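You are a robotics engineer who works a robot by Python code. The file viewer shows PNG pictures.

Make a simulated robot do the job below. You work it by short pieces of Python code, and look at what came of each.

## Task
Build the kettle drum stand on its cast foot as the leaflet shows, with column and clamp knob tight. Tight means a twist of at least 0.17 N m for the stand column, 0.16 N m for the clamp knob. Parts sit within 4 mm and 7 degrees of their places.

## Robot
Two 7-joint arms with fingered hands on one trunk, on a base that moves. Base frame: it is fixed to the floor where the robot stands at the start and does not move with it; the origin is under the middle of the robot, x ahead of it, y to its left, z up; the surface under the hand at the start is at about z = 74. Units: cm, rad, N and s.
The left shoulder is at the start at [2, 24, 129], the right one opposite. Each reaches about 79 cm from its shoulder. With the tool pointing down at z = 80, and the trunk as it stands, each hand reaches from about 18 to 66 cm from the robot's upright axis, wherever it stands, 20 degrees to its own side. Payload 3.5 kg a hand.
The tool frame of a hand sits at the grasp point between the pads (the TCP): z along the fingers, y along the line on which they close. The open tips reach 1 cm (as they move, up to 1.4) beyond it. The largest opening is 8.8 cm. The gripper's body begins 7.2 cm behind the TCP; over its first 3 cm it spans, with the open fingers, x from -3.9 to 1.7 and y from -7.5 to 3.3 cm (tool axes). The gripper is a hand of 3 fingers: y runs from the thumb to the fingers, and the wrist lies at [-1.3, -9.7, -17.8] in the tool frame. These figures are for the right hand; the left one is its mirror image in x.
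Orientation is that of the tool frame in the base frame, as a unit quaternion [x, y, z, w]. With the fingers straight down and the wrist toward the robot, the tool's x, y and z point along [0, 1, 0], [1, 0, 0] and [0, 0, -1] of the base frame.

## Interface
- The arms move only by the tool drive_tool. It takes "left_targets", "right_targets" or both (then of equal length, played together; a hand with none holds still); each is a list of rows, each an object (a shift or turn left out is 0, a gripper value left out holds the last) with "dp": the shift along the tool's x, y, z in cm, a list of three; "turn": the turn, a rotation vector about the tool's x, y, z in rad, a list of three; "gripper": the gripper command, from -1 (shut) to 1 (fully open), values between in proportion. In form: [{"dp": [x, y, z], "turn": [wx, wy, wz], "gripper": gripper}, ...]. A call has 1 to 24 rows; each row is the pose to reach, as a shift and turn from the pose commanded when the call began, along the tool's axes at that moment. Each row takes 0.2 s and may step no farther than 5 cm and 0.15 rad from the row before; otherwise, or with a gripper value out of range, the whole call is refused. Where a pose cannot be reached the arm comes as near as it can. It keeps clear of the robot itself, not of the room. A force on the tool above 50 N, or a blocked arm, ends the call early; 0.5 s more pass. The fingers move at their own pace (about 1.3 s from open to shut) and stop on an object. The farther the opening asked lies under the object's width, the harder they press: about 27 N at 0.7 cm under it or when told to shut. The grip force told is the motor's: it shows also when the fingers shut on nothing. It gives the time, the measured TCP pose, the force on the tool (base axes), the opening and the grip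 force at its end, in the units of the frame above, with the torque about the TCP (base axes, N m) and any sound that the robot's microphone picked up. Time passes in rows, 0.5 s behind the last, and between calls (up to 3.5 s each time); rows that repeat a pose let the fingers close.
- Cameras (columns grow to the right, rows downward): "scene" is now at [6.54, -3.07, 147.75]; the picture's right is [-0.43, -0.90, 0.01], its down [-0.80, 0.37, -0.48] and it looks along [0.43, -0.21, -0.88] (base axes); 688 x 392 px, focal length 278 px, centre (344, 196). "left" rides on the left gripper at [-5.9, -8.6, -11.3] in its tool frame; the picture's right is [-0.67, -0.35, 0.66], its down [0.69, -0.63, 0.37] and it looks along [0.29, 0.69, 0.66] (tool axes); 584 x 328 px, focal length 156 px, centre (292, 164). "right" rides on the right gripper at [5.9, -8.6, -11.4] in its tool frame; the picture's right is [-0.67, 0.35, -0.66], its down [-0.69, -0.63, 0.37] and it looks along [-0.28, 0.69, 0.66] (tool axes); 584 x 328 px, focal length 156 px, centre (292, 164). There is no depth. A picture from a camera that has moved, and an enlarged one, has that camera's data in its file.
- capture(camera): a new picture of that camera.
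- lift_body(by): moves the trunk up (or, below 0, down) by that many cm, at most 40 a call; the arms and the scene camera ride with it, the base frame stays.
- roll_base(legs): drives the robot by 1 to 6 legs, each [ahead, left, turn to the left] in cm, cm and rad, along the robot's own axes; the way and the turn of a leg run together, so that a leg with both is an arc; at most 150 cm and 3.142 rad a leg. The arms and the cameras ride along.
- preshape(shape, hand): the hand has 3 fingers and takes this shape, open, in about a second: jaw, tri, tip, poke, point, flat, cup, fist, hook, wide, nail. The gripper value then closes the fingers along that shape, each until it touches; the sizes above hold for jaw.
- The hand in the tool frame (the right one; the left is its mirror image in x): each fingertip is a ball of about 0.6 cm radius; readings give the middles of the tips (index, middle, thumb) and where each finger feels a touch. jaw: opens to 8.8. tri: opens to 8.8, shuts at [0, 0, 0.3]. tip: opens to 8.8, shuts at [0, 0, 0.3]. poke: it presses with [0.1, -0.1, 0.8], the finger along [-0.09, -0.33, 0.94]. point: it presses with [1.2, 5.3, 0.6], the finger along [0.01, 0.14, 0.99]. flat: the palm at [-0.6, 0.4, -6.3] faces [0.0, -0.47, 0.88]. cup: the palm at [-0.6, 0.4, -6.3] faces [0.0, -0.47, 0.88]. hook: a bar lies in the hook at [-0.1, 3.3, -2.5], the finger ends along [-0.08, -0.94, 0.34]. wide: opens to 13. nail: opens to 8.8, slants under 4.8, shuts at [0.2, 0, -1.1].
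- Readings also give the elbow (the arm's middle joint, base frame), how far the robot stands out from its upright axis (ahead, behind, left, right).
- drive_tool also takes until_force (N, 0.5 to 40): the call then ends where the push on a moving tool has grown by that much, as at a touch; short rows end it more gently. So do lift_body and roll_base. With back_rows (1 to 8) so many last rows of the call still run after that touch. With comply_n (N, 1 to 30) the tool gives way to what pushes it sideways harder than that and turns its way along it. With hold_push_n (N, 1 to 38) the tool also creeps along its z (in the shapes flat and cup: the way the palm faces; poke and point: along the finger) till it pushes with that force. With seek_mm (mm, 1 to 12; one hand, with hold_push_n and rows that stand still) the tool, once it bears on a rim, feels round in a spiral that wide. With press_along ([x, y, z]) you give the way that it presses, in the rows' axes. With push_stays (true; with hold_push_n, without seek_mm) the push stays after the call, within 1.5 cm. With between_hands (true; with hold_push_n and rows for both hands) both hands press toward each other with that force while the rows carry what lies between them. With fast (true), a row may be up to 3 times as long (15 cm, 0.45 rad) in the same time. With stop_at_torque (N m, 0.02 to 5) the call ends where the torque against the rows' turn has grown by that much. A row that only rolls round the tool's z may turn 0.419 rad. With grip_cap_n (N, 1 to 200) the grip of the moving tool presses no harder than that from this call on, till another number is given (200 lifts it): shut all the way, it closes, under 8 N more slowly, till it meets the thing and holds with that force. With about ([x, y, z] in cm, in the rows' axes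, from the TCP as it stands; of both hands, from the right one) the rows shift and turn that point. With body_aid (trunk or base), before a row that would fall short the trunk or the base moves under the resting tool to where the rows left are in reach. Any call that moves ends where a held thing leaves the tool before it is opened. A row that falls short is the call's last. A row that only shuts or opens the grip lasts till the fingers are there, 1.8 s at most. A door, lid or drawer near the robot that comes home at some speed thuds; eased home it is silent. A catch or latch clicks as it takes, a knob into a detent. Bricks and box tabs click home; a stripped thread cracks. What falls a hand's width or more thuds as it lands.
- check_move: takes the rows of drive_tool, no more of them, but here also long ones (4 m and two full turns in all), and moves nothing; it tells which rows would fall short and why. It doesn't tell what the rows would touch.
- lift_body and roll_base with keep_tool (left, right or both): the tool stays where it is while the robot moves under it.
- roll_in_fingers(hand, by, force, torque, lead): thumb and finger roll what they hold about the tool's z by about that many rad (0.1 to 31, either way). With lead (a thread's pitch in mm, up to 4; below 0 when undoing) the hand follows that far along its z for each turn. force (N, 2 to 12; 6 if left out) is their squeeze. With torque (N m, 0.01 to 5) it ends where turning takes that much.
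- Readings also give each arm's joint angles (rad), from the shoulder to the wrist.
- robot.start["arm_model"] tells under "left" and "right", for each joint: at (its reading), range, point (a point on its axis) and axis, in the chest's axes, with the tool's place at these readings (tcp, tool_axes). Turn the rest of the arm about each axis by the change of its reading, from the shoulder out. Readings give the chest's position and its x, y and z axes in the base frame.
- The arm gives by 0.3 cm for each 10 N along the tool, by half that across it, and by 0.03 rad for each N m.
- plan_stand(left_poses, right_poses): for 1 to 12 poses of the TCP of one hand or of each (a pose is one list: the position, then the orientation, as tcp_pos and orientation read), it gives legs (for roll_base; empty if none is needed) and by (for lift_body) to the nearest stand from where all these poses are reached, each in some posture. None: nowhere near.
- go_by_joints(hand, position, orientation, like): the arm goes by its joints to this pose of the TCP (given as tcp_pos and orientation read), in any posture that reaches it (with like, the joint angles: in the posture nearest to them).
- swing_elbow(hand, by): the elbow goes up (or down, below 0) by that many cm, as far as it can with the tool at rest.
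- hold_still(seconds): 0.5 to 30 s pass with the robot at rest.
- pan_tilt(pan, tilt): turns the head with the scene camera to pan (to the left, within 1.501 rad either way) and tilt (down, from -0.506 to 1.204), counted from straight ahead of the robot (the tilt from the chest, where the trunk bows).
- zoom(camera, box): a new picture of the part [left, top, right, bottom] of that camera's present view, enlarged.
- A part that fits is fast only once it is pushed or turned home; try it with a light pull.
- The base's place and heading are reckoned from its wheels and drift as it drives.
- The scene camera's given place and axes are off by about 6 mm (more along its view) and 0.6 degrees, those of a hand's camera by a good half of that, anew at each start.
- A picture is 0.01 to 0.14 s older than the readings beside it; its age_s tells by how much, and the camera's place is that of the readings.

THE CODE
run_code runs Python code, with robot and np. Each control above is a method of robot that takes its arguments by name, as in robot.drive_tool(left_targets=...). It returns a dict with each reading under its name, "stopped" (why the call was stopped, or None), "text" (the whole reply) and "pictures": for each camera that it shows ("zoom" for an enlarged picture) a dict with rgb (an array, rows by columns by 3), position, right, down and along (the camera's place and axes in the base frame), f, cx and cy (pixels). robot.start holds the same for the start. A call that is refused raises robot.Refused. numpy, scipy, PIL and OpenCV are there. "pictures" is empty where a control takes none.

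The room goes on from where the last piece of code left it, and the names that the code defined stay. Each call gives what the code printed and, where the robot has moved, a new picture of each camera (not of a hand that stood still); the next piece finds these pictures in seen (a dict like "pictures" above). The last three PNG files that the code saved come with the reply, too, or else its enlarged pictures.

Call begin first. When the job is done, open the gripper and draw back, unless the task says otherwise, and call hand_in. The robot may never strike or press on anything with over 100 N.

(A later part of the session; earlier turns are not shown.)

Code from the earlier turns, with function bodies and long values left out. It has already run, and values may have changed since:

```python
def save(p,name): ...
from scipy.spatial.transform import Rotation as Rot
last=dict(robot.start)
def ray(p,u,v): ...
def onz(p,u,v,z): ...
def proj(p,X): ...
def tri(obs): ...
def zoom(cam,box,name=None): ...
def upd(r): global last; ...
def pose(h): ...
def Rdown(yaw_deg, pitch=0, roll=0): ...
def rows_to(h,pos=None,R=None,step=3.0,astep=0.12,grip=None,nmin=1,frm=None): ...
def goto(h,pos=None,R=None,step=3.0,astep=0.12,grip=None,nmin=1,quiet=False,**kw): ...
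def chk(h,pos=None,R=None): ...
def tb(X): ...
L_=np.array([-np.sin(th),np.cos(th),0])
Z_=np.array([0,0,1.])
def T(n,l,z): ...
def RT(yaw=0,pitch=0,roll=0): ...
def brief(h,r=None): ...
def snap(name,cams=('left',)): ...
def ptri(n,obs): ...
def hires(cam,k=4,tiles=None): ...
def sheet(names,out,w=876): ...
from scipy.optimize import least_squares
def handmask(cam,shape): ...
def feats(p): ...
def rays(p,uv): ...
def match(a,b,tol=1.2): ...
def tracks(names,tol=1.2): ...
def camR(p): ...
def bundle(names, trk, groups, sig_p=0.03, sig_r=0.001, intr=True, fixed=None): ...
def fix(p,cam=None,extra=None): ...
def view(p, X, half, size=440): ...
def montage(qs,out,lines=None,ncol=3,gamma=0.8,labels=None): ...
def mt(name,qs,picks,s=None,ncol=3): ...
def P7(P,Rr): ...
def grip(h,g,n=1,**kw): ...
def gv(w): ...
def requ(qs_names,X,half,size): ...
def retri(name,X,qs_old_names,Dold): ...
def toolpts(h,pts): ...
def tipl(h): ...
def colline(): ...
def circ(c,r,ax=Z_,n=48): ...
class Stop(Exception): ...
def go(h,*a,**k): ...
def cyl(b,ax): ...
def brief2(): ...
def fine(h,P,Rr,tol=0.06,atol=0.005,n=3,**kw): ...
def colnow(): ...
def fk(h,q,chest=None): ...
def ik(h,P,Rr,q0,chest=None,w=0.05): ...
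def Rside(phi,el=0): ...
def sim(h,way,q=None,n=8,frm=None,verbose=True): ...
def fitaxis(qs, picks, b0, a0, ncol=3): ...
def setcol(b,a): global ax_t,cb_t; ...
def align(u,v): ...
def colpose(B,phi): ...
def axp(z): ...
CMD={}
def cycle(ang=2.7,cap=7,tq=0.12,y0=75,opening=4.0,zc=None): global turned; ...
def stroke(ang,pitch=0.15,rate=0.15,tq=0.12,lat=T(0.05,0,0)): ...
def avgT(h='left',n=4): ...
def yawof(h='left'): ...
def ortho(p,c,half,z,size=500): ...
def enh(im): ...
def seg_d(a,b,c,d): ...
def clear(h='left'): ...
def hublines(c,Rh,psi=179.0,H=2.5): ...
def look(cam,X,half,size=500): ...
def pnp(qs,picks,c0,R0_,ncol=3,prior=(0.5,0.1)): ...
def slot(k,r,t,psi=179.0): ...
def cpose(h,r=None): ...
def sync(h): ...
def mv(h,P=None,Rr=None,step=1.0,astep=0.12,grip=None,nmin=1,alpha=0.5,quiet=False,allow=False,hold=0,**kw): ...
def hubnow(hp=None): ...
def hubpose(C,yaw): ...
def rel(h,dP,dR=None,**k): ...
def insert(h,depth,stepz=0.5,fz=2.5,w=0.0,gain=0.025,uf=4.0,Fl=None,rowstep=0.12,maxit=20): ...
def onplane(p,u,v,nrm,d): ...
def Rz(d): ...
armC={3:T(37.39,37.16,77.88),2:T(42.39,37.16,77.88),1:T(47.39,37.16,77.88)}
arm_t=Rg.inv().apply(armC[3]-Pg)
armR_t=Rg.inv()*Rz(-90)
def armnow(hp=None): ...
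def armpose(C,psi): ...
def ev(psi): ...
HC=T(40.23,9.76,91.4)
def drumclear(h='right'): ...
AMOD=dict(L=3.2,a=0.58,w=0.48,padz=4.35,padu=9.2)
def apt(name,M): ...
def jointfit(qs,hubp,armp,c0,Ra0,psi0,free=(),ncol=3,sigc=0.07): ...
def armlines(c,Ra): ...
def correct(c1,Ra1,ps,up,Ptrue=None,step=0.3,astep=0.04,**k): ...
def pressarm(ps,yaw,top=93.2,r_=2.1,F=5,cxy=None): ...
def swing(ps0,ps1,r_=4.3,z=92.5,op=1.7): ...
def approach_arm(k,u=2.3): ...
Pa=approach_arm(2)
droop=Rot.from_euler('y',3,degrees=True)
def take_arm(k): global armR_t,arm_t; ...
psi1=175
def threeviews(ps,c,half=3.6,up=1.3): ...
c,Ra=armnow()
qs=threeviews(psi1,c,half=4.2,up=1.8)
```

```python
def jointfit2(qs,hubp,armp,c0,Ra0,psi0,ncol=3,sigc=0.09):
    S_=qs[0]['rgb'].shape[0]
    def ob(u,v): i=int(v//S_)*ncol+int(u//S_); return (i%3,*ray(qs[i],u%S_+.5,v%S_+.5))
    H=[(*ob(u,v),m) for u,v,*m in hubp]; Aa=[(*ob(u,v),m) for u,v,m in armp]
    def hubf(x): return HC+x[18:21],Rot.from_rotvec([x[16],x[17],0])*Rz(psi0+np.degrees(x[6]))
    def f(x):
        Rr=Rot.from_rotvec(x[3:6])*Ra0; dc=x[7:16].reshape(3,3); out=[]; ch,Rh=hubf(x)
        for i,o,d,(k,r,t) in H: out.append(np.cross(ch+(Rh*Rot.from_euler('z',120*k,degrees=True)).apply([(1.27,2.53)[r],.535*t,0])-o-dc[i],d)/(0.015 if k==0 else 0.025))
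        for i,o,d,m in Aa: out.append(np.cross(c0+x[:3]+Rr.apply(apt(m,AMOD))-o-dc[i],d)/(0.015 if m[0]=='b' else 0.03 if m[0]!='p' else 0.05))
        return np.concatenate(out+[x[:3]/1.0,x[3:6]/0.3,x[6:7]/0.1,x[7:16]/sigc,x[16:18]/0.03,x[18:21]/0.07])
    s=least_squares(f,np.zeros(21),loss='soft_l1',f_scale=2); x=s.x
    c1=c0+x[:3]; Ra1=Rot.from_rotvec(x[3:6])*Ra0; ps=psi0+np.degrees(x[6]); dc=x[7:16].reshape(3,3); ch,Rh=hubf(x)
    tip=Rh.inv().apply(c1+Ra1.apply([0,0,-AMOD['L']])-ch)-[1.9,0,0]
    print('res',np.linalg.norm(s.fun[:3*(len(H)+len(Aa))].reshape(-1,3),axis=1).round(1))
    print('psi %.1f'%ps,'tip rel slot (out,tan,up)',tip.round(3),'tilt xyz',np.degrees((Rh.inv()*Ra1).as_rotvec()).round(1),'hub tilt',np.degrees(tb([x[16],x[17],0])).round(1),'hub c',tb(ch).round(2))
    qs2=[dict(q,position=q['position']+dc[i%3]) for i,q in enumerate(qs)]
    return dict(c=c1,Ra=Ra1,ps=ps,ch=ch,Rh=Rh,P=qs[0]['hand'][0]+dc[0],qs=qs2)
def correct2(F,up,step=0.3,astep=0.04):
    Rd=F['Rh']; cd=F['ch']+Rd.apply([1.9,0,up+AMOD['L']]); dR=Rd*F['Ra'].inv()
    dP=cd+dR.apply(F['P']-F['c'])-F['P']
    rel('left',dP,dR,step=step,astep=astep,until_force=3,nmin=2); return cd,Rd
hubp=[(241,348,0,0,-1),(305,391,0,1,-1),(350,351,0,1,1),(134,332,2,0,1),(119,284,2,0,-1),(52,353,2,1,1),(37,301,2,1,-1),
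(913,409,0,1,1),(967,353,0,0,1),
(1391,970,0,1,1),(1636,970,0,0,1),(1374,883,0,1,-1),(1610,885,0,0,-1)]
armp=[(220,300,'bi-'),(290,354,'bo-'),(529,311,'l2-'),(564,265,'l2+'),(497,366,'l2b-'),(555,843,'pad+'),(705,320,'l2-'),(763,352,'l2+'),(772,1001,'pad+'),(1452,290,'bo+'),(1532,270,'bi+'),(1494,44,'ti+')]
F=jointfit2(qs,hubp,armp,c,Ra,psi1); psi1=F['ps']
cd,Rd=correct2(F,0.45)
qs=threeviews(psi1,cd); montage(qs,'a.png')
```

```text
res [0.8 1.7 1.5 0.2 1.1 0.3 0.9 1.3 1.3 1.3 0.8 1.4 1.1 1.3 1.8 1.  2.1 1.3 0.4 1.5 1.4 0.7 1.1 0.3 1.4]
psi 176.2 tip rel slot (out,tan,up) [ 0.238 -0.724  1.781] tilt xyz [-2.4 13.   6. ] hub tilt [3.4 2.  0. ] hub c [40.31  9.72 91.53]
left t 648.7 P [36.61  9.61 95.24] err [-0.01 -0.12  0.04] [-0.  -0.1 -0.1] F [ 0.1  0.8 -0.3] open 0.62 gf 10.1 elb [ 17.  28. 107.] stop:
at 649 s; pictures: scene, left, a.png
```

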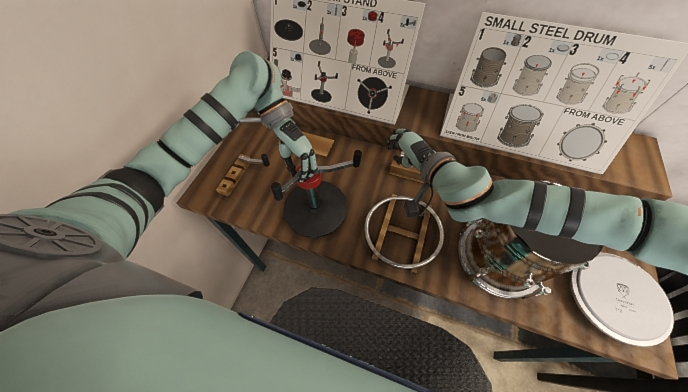

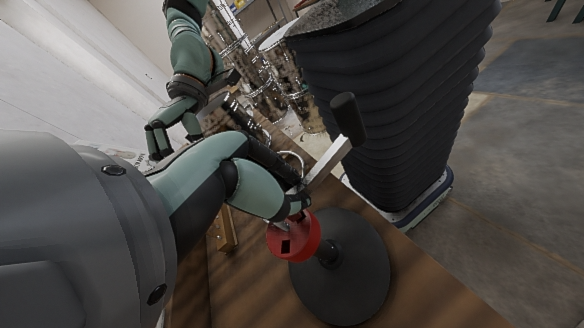

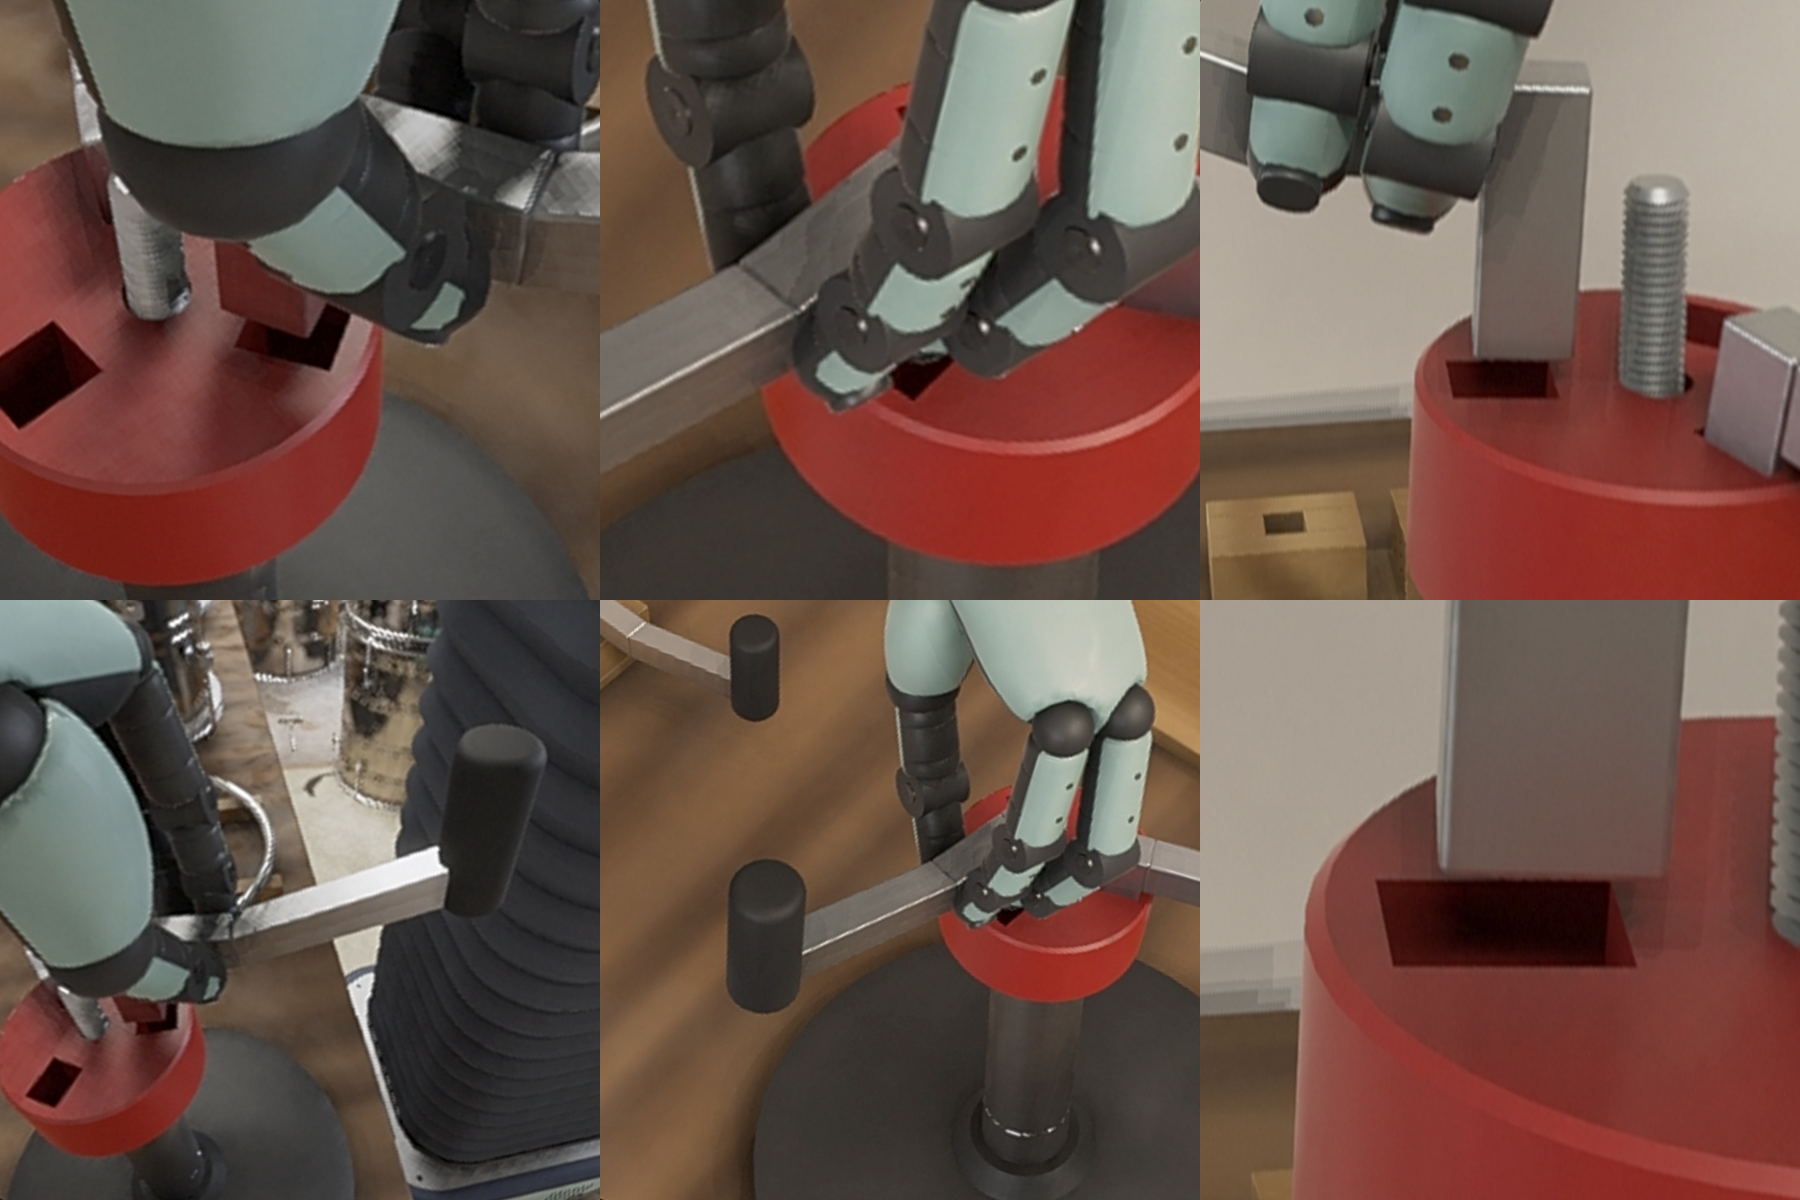

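```python
hubp=[(234,347,0,0,-1),(330,373,0,1,-1),(54,321,2,0,-1),(103,371,2,0,1),(24,429,2,1,1),
(914,402,0,1,1),
(1393,966,0,1,1),(1636,966,0,0,1),(1377,880,0,1,-1),(1611,882,0,0,-1)]
armp=[(220,308,'bi-'),(307,339,'bo-'),(529,214,'l2-'),(555,152,'l2+'),(520,282,'l2b-'),(502,746,'pad+'),(736,267,'l2-'),(799,313,'l2+'),(766,884,'pad+'),(1445,873,'bo+'),(1667,879,'bi+'),(1590,90,'ti+')]
F=jointfit2(qs,hubp,armp,cd,Rd,psi1); psi1=F['ps']
cd,Rd=correct2(F,0.15,step=0.1)
Xs=HC+1.9*ev(psi1)+Z_*0.3
qA=[look('left',Xs,1.6,600),look('scene',Xs,1.6,600),look('right',Xs,1.6,600)]
montage(qA,'a.png')
```

```text
res [0.9 0.6 0.7 0.3 2.2 0.5 1.  0.5 1.  0.5 0.2 0.5 0.8 1.6 1.4 1.7 2.  0.6 1.8 1.2 0.5 1.2]
psi 176.0 tip rel slot (out,tan,up) [-0.22   0.053  0.521] tilt xyz [-1.4  0.9 -4.9] hub tilt [2.1 2.7 0. ] hub c [40.28  9.68 91.55]
left t 649.9 P [36.43  9.71 95.05] err [-0.01  0.02  0.17] [ 0.2 -0.1  0.1] F [ 0.6 -0.5  0.4] open 0.62 gf 10.4 elb [ 16.  28. 106.] stop:
at 650 s; pictures: scene, left, a.png
```

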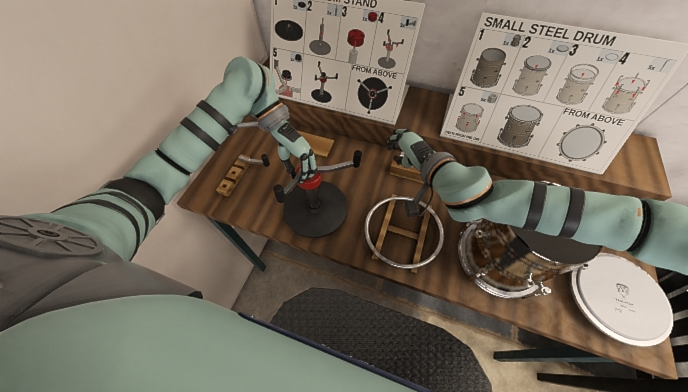

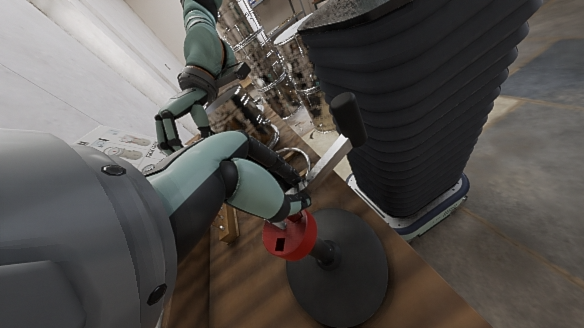

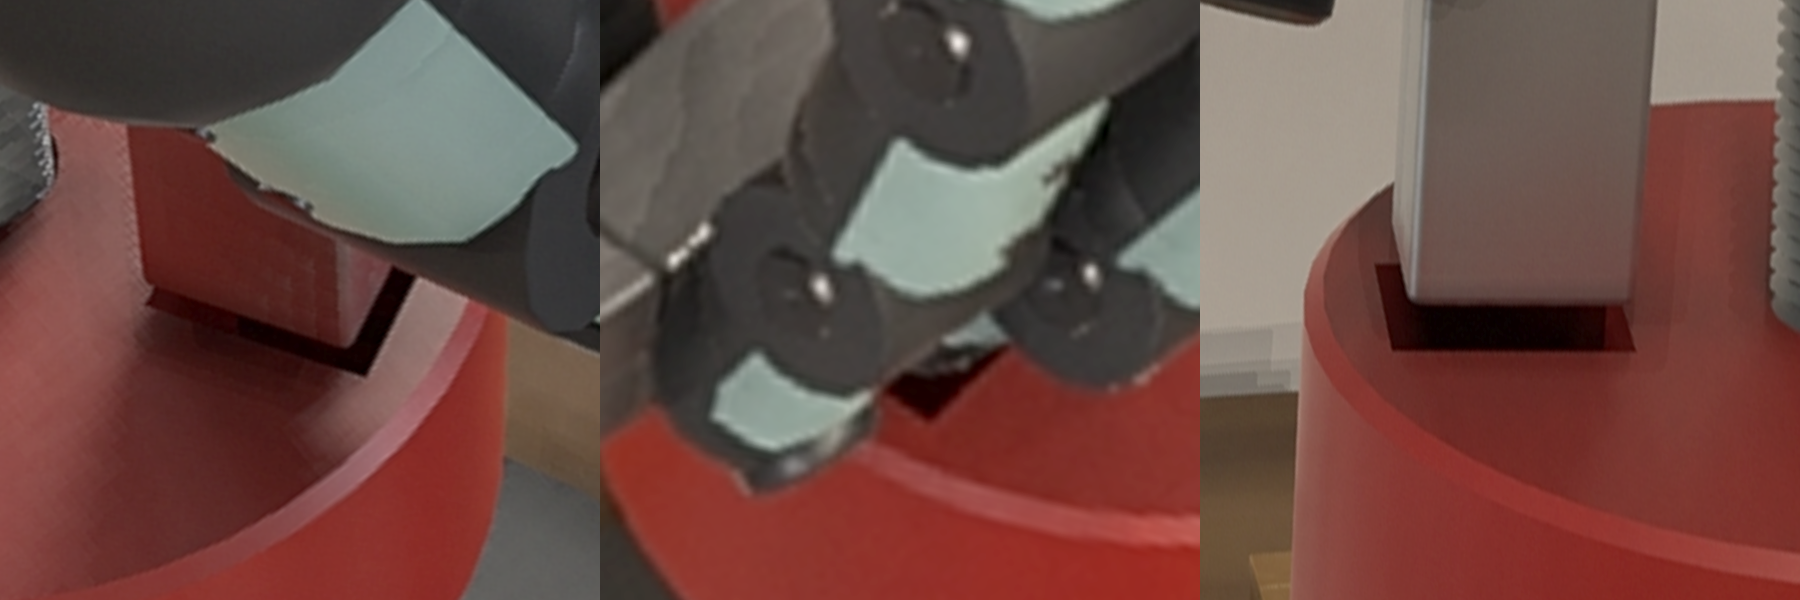

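```python
def tipoff(qA,slotp,tenp,F):
    # local fit: camera shifts from slot corners, then tenon translation, orientation as the hub's
    S_=qA[0]['rgb'].shape[0]
    def ob(u,v): i=int(u//S_); return (i,*ray(qA[i],u%S_+.5,v+.5))
    H=[(*ob(u,v),m) for u,v,*m in slotp]; Aa=[(*ob(u,v),m) for u,v,m in tenp]; ch,Rh=F['ch'],F['Rh']
    def f(x):
        dc=x[3:].reshape(3,3); out=[]
        for i,o,d,(r,t) in H: out.append(np.cross(ch+Rh.apply([(1.27,2.53)[r],.535*t,0])-o-dc[i],d)/0.01)
        for i,o,d,m in Aa: out.append(np.cross(ch+Rh.apply(x[:3]+np.array(apt(m,AMOD))+[1.9,0,AMOD['L']])-o-dc[i],d)/0.01)
        return np.concatenate(out+[x[3:]/0.15])
    s=least_squares(f,np.zeros(12)); print('tip (out,tan,up)',s.x[:3].round(3),'res',np.linalg.norm(s.fun[:-9].reshape(-1,3),axis=1).round(1)); return s.x[:3]
o=tipoff(qA,[(146,304,0,-1),(368,376,1,-1),(1392,350,1,1),(1636,351,0,1),(1374,264,1,-1)],[(146,284,'bi-'),(345,347,'bo-'),(1409,305,'bo+'),(1634,304,'bi+')],F)
rel('left',F['Rh'].apply([-o[0],-o[1],-(o[2]-0.12)]),step=0.06,nmin=2)
r=rel('left',F['Rh'].apply([0,0,-0.55]),step=0.08,until_force=3,allow=True)
r=upd(robot.hold_still(seconds=0.6)); print(tb(r['left_mean force']))
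qA=[look('left',Xs,2.4,600),look('scene',Xs,2.4,600),look('right',Xs+Z_*.8,2.4,600)]
montage(qA,'a.png')
```

```text
tip (out,tan,up) [-0.049 -0.064  0.206] res [1.2 1.5 0.3 1.5 1.2 2.  2.2 0.6 0.7]
left t 650.5 P [36.37  9.51 94.86] err [-0.01 -0.12  0.07] [ 0.2 -0.3 -0. ] F [-0.2  0.7 -0.6] open 0.62 gf 9.8 elb [ 16.  28. 106.] stop: 
left t 652.9 P [36.33  9.57 94.4 ] err [-0.02 -0.08  0.16] [ 0.2 -0.3 -0. ] F [-1.3  1.2  1.7] open 0.61 gf 10.4 elb [ 16.  27. 106.] stop: stopped in row 7 (left hand): the force on the tool changed by as much
[-1.693  1.053  2.47 ]
at 653 s; pictures: scene, left, a.png
```

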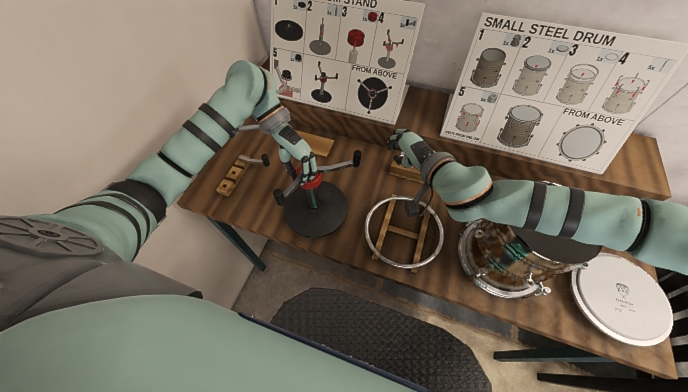

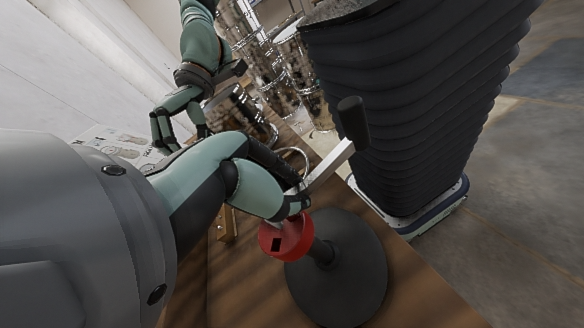

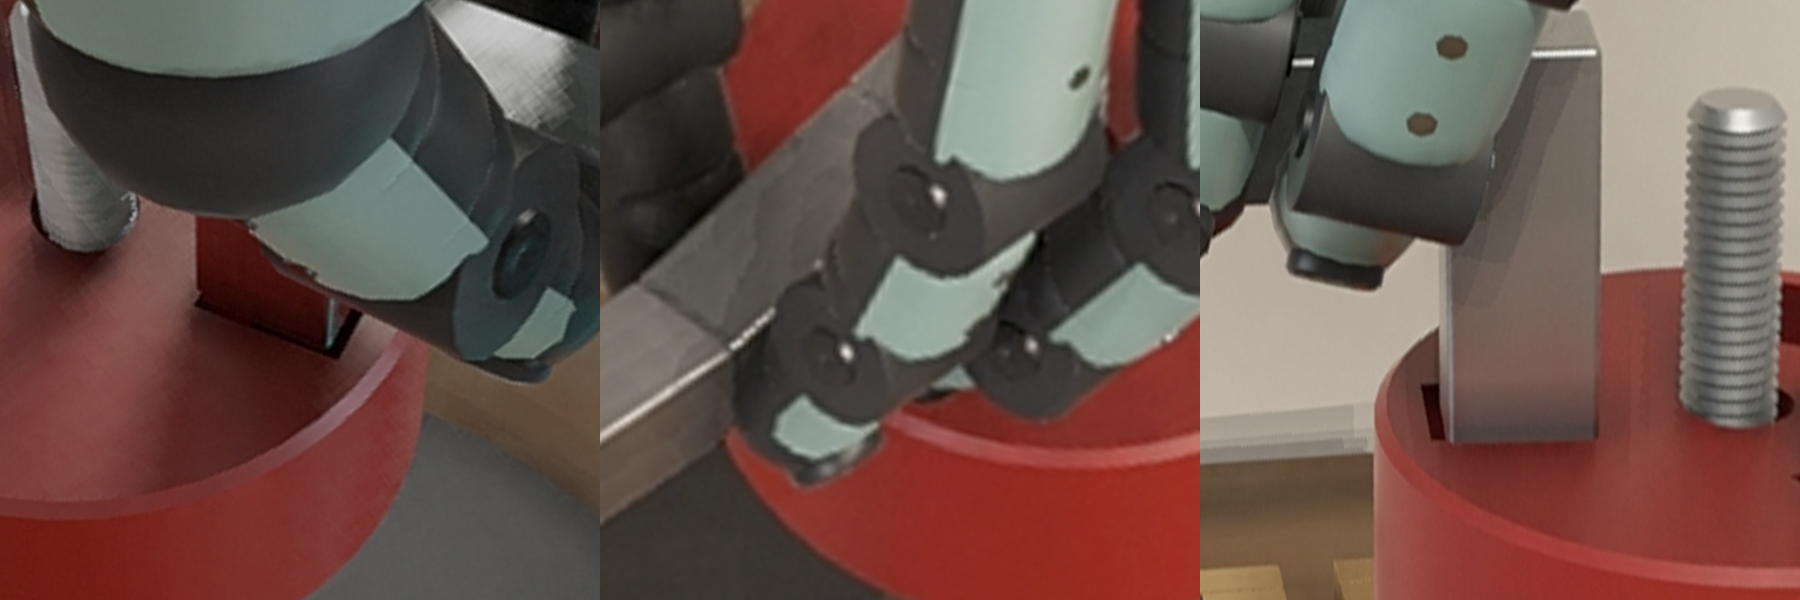

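```python
rel('left',Z_*0.4-0.06*ev(psi1+90),step=0.1)
qA=[look('left',Xs,1.6,600),look('scene',Xs,1.6,600),look('right',Xs,1.6,600)]
qs=threeviews(psi1,cd); montage(qs,'b.png'); montage(qA,'a.png')
```

```text
left t 654.9 P [36.3   9.76 94.7 ] err [-0.03  0.13 -0.09] [-0.6  0.3  0.1] F [ 1.1 -0.6 -0.4] open 0.54 gf 9.9 elb [ 16.  28. 106.] stop:
at 655 s; pictures: scene, left, b.png, a.png
```

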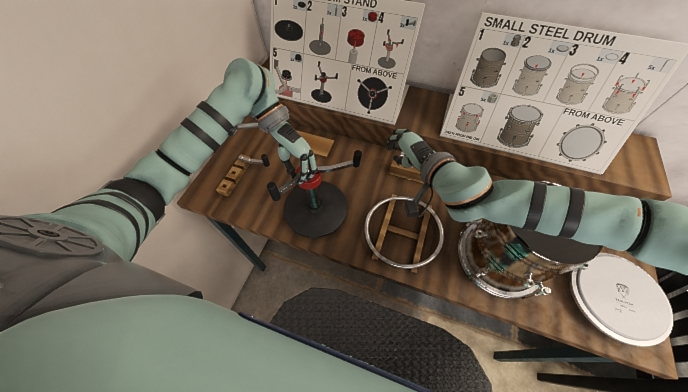

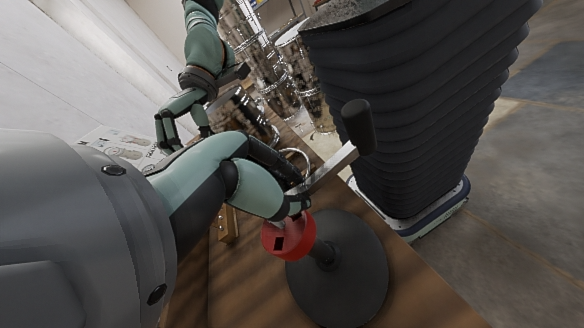

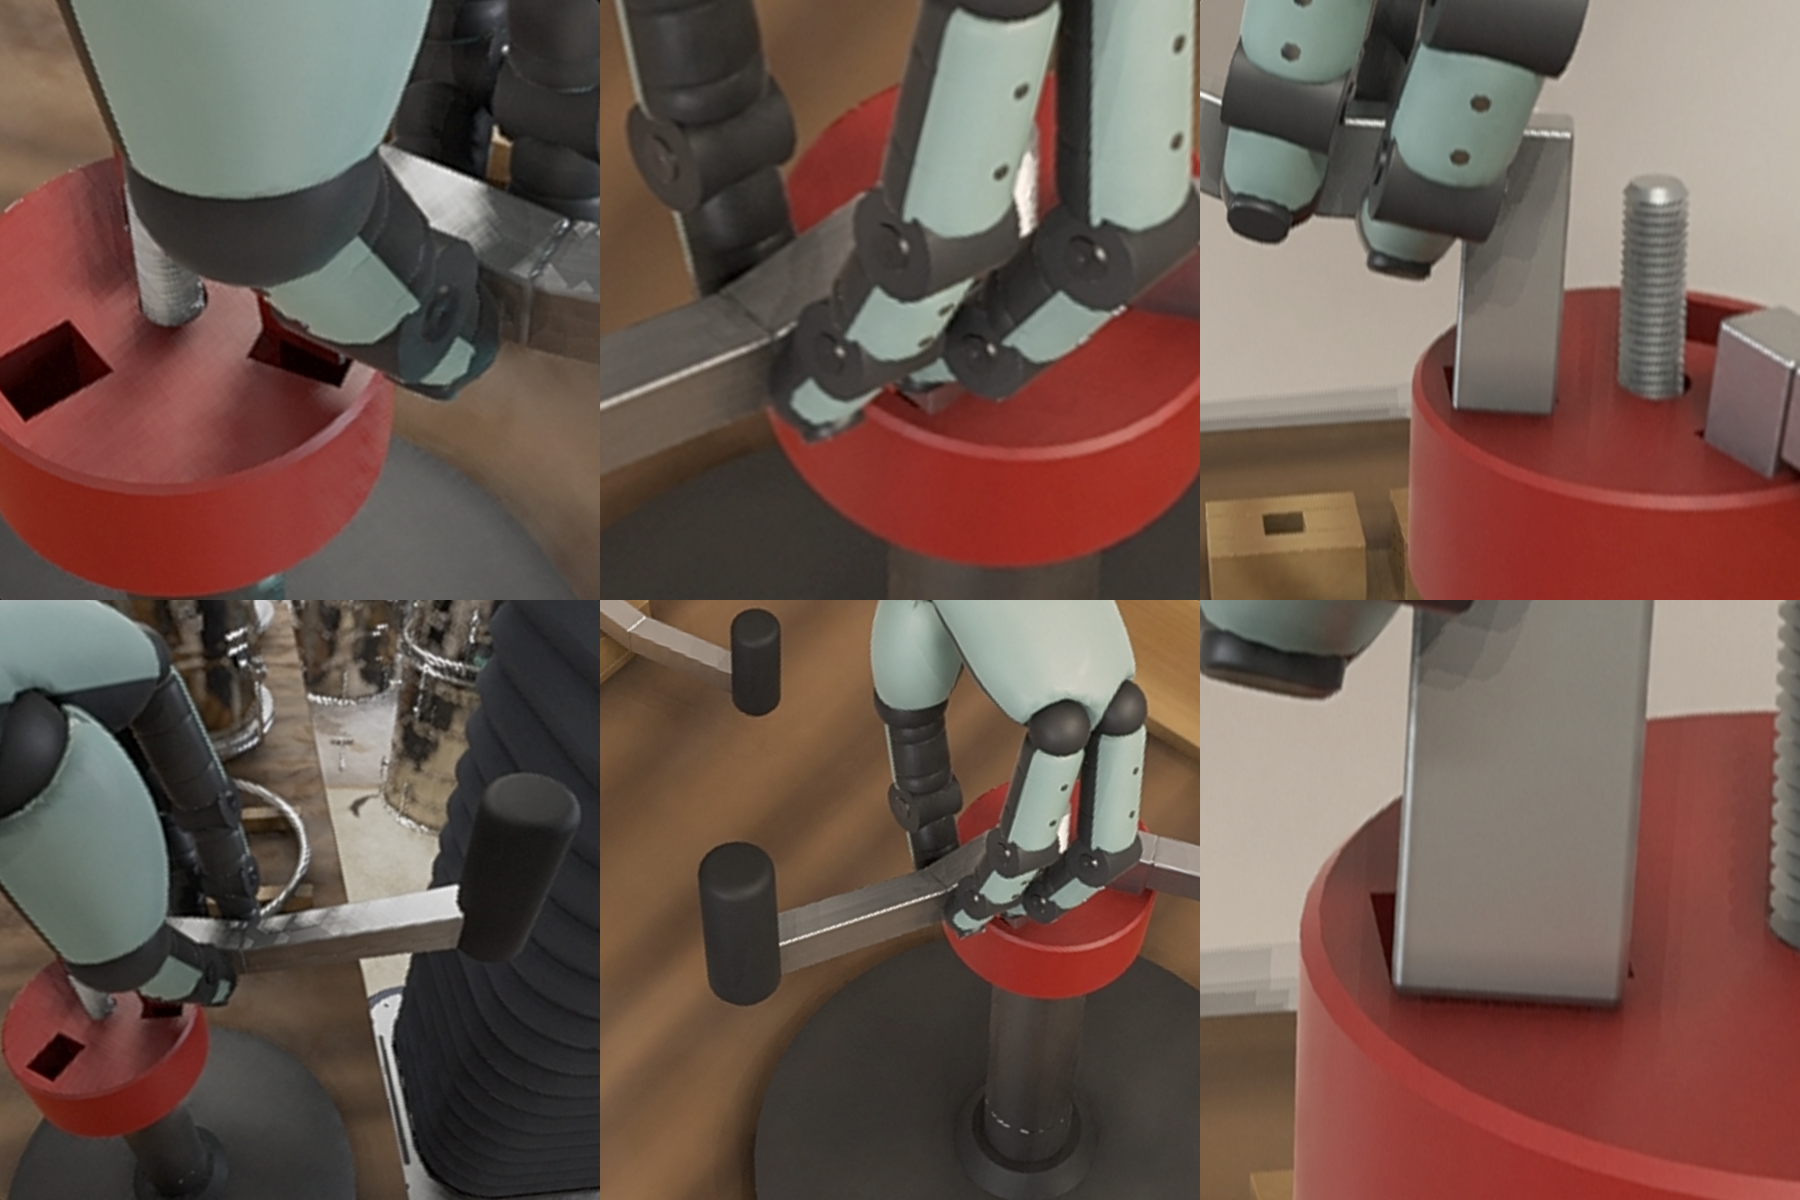

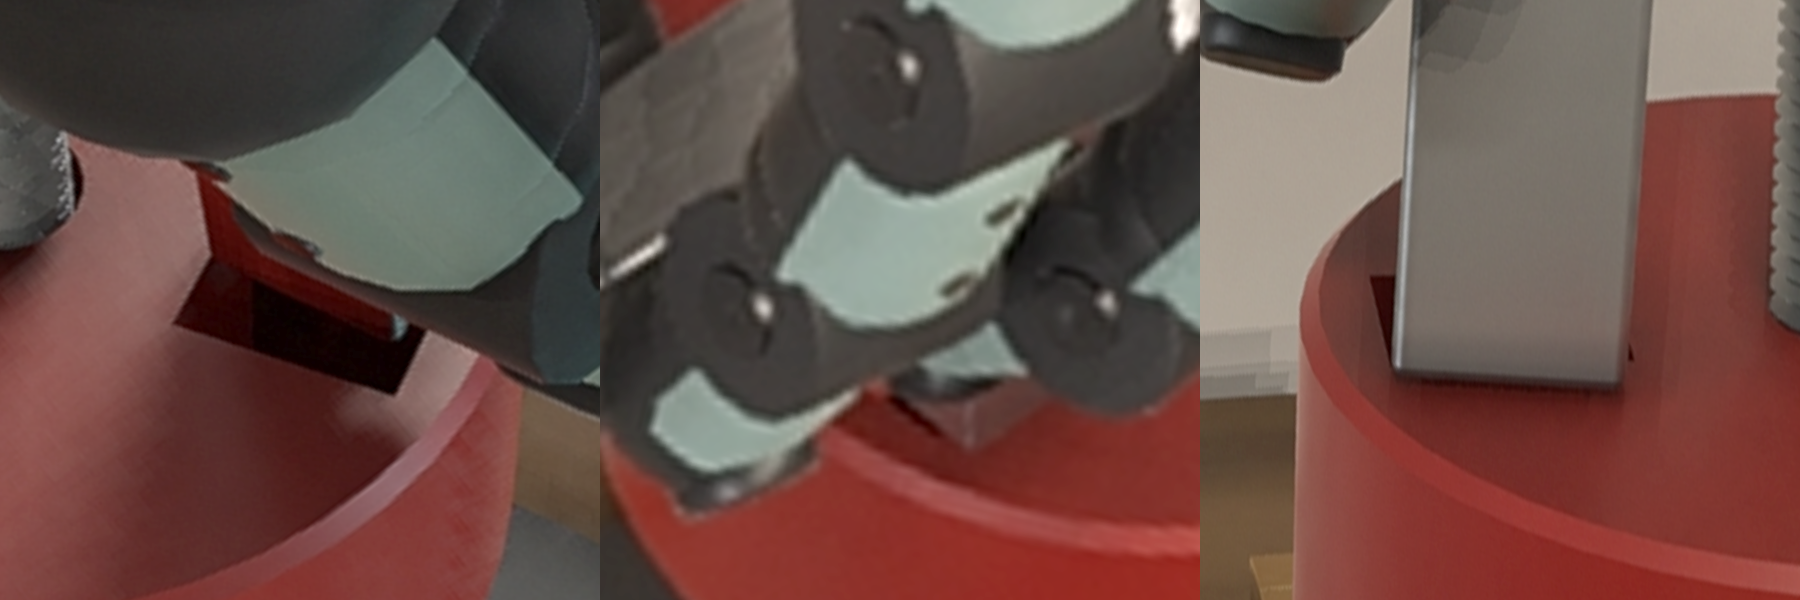

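```python
rel('left',Z_*0.6,step=0.12)
r=upd(robot.hold_still(seconds=1.0)); brief('left',r); print(r['left_fingertips'])
qs=threeviews(psi1,cd); montage(qs,'a.png')
```

```text
left t 656.4 P [36.3   9.74 95.41] err [-0.03  0.11  0.01] [-0.6  0.4  0.1] F [-0.  -0.2 -0.3] open 0.55 gf 9.9 elb [ 16.  28. 106.] stop: 
left t 657.4 T-pos [36.324  9.774 95.25 ] yaw -94.7 z [-0.292 -0.057 -0.955] F [ 0.4  0.5 -0.2] T [-0.01  0.01  0.04] open 0.65 gf 9.9 elb [ 16.  28. 106.] stop: None
   >> left_touch: [[-0.51, 0.39, 0.35], [1.05, 0.53, 0.29], [0.02, -0.61, 0.17]]
[[-0.64, 0.78, 0.23], [0.95, 0.91, 0.37], [0.07, -1.04, 0.22]]
at 657 s; pictures: scene, left, a.png
```

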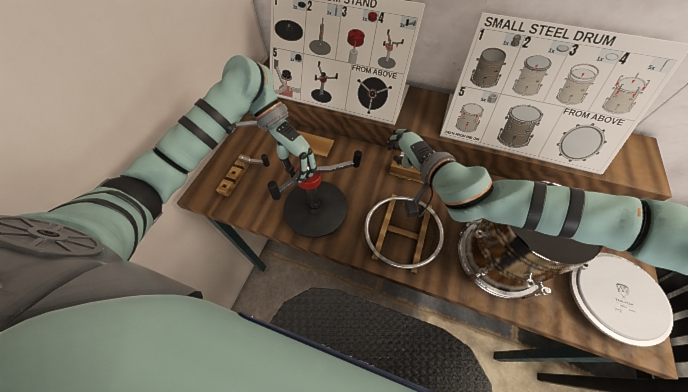

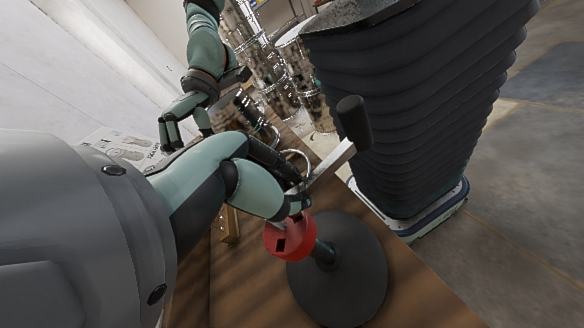

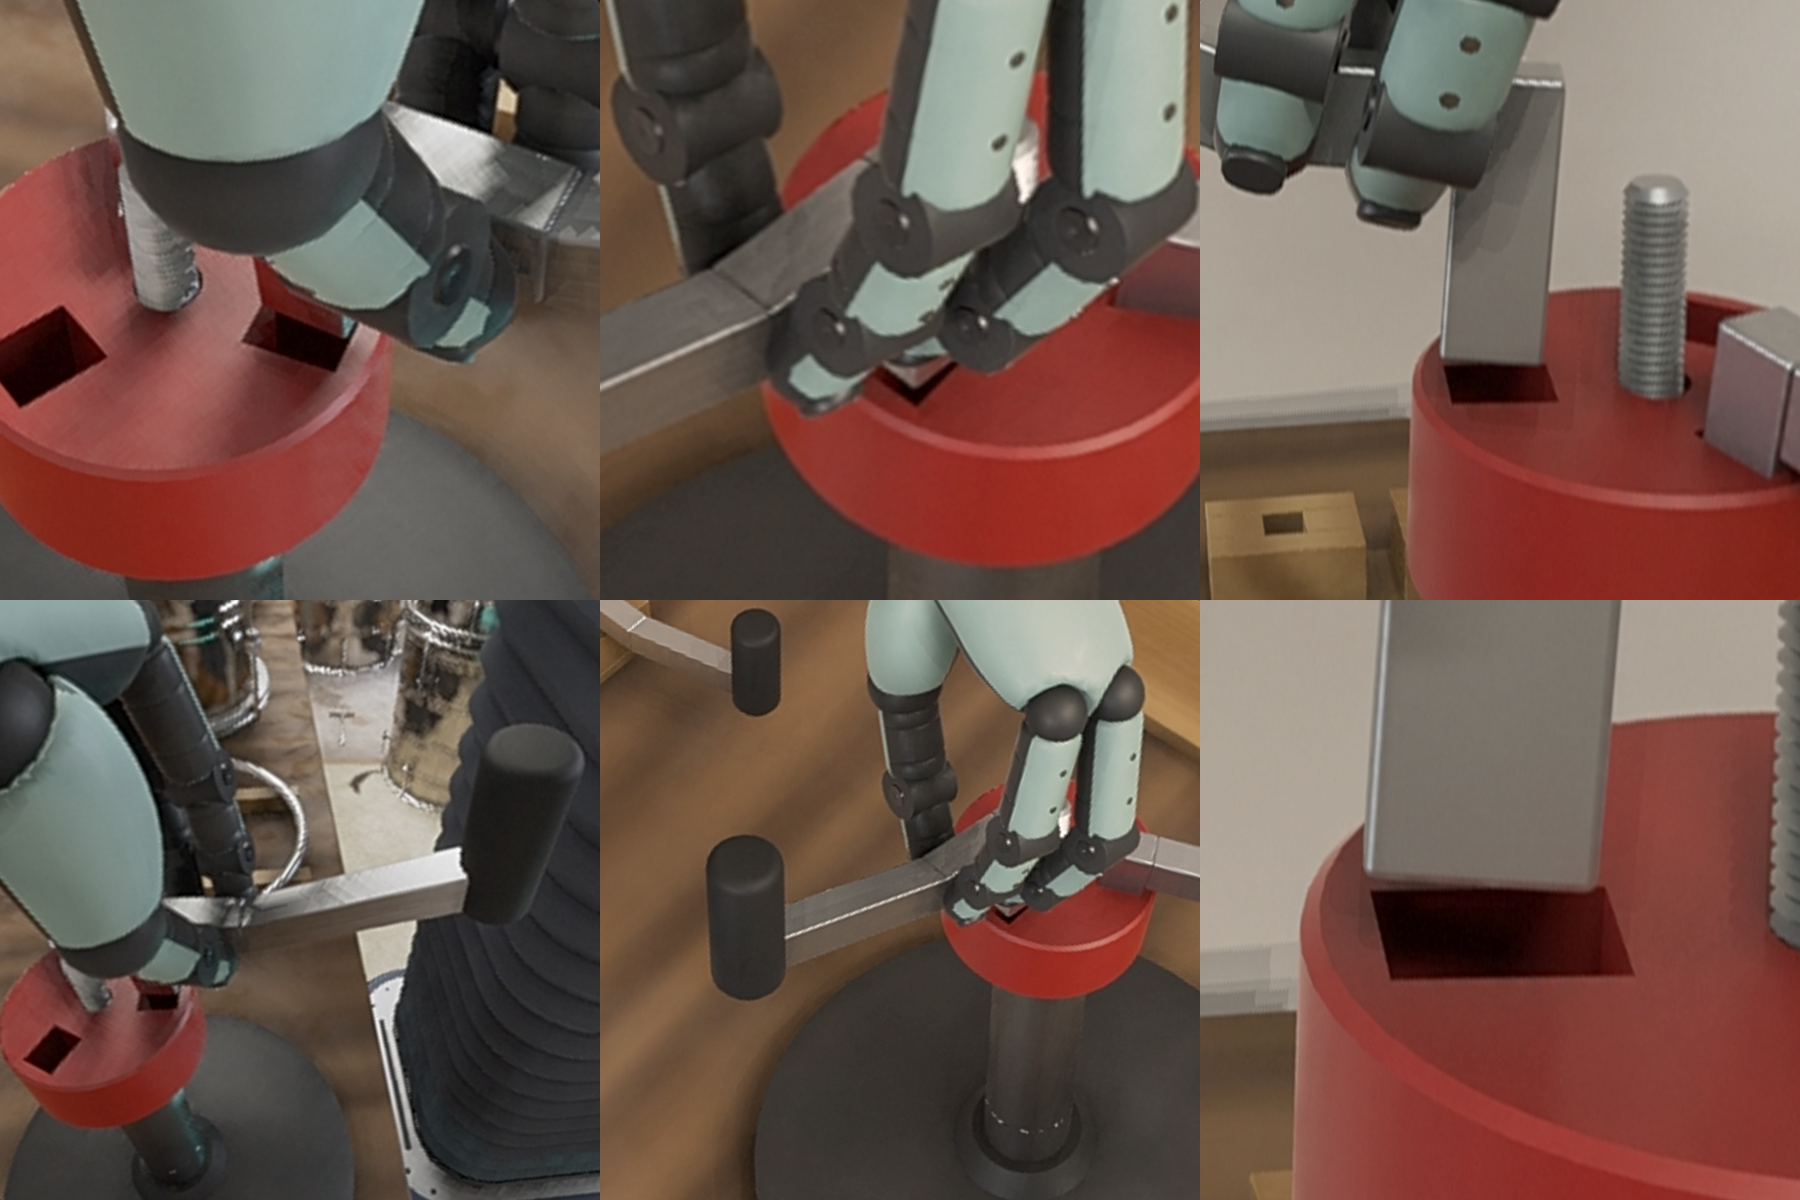

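```python
hubp=[(242,342,0,0,-1),(334,372,0,1,-1),(63,305,2,0,-1),(107,356,2,0,1),(21,408,2,1,1),
(917,406,0,1,1),
(1391,979,0,1,1),(1635,974,0,0,1),(1371,891,0,1,-1),(1604,888,0,0,-1)]
armp=[(260,303,'bi-'),(347,337,'bo-'),(547,235,'l2-'),(584,172,'l2+'),(540,302,'l2b-'),(532,752,'pad+'),(713,268,'l2-'),(771,310,'l2+'),(746,863,'pad+'),(919,389,'bo+'),(1366,880,'bo+'),(1598,891,'bi+'),(1563,85,'ti+')]
F=jointfit2(qs,hubp,armp,cd,Rd,psi1); psi1=F['ps']
cd,Rd=correct2(F,0.3,step=0.1,astep=0.03)
Xs=HC+1.9*ev(psi1)+Z_*0.3
qs=threeviews(psi1,cd); montage(qs,'a.png')
```

```text
res [0.7 0.9 0.7 0.6 0.6 0.4 0.5 1.3 0.6 0.3 0.8 0.8 1.2 2.1 0.5 1.9 0.7 1.2 0.9 0.7 0.7 0.5 1.6]
psi 177.1 tip rel slot (out,tan,up) [0.151 0.203 0.54 ] tilt xyz [ 5.9 -1.6 -5.7] hub tilt [2.8 2.  0. ] hub c [40.25  9.67 91.57]
left t 659.0 P [36.36  9.33 94.98] err [-0.01 -0.   -0.11] [-0.2  0.2  0.3] F [ 0.2 -0.6 -0.5] open 0.64 gf 9.9 elb [ 15.  28. 106.] stop:
at 659 s; pictures: scene, left, a.png
```

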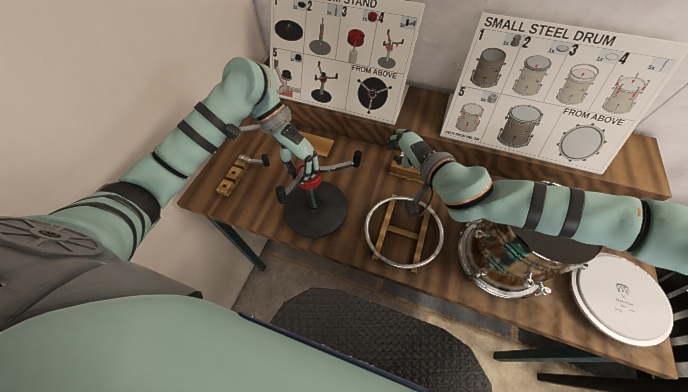

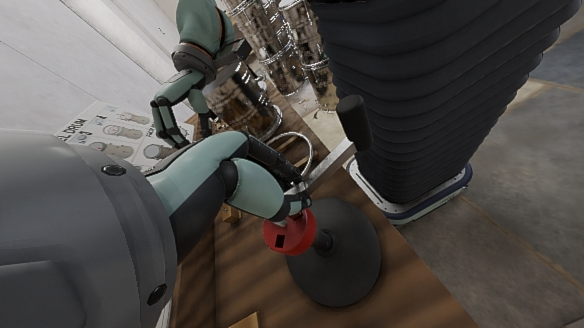

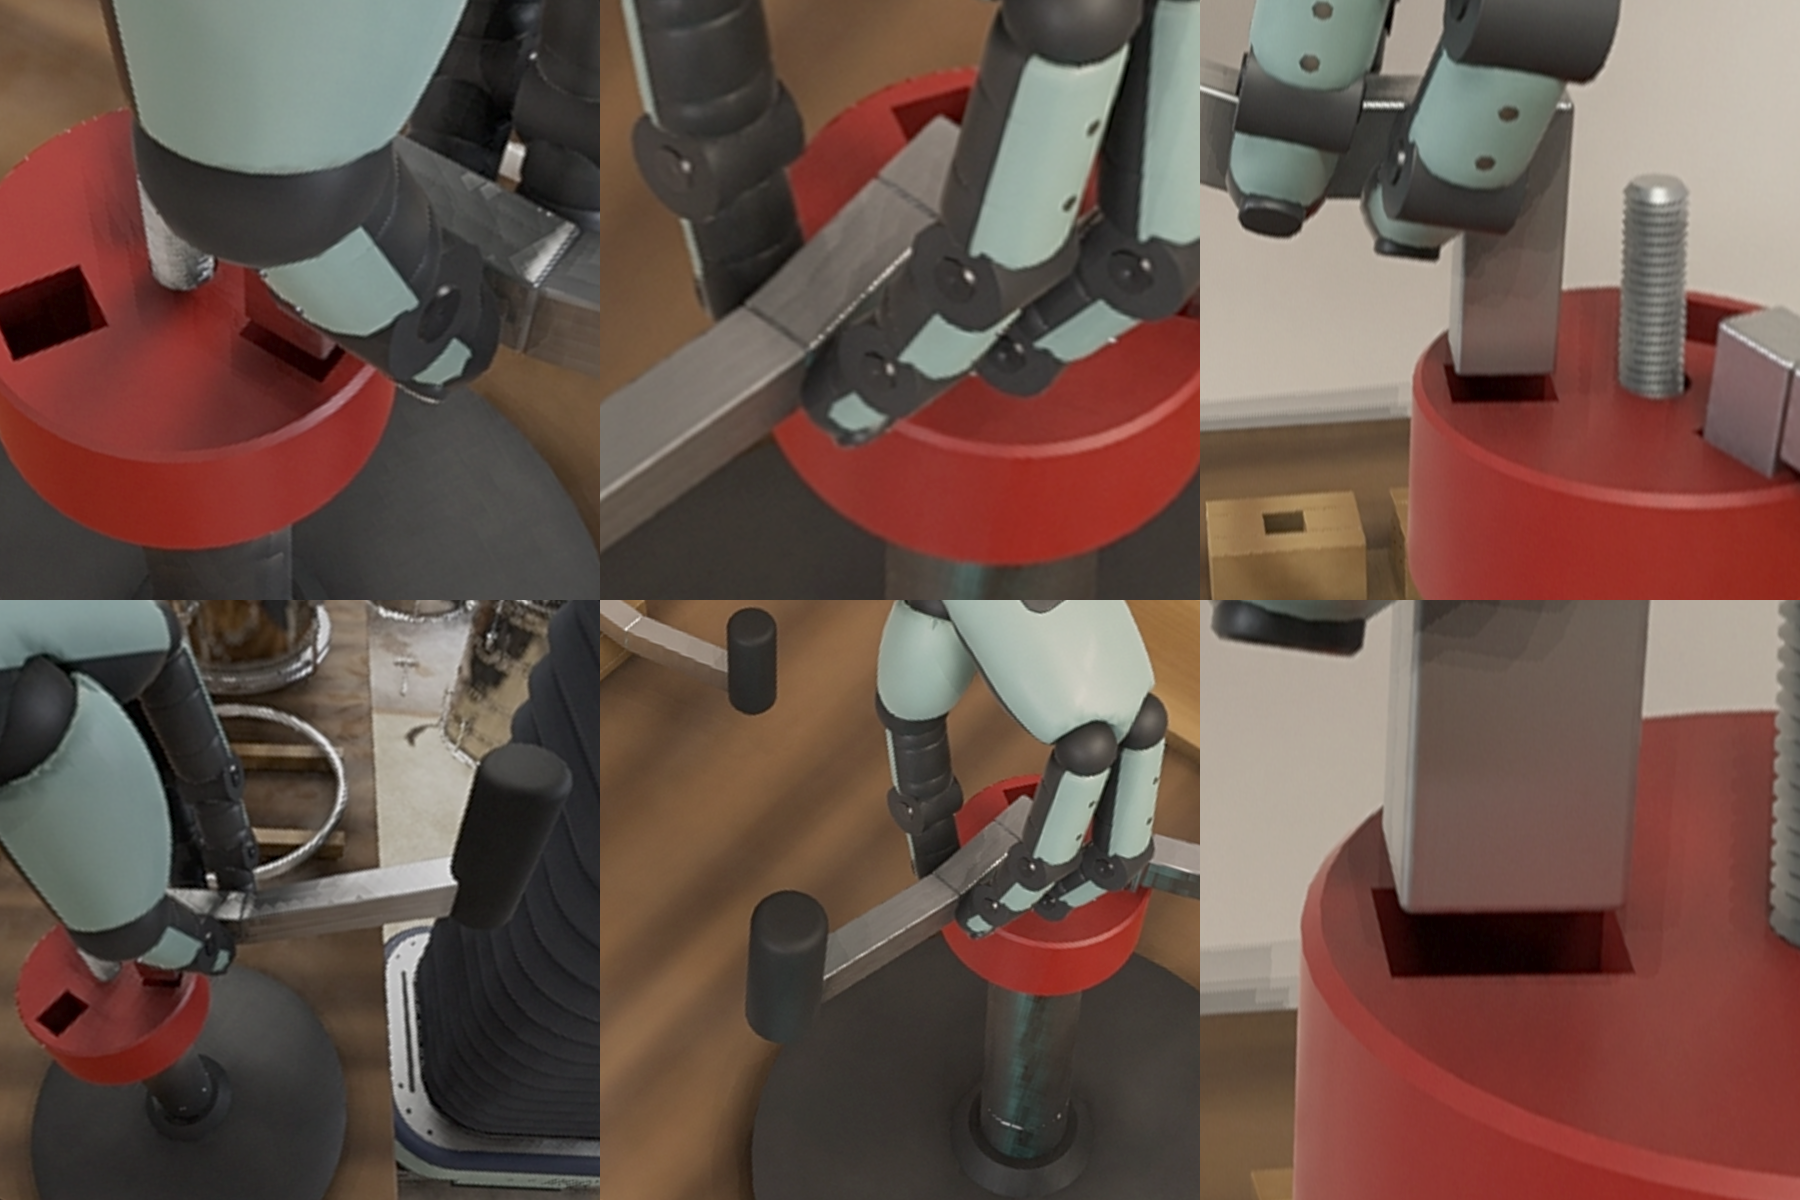

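```python
rel('left',F['Rh'].apply([0,0,-0.2]),step=0.07)
qA=[look('left',Xs,1.6,600),look('scene',Xs,1.6,600),look('right',Xs,1.6,600)]
montage(qA,'a.png')
```

```text
left t 659.8 P [36.28  9.33 94.91] err [-0.08 -0.01  0.02] [-0.3  0.3  0.2] F [-0.4  0.   0.1] open 0.57 gf 10.6 elb [ 15.  28. 106.] stop:
at 660 s; pictures: scene, a.png
```

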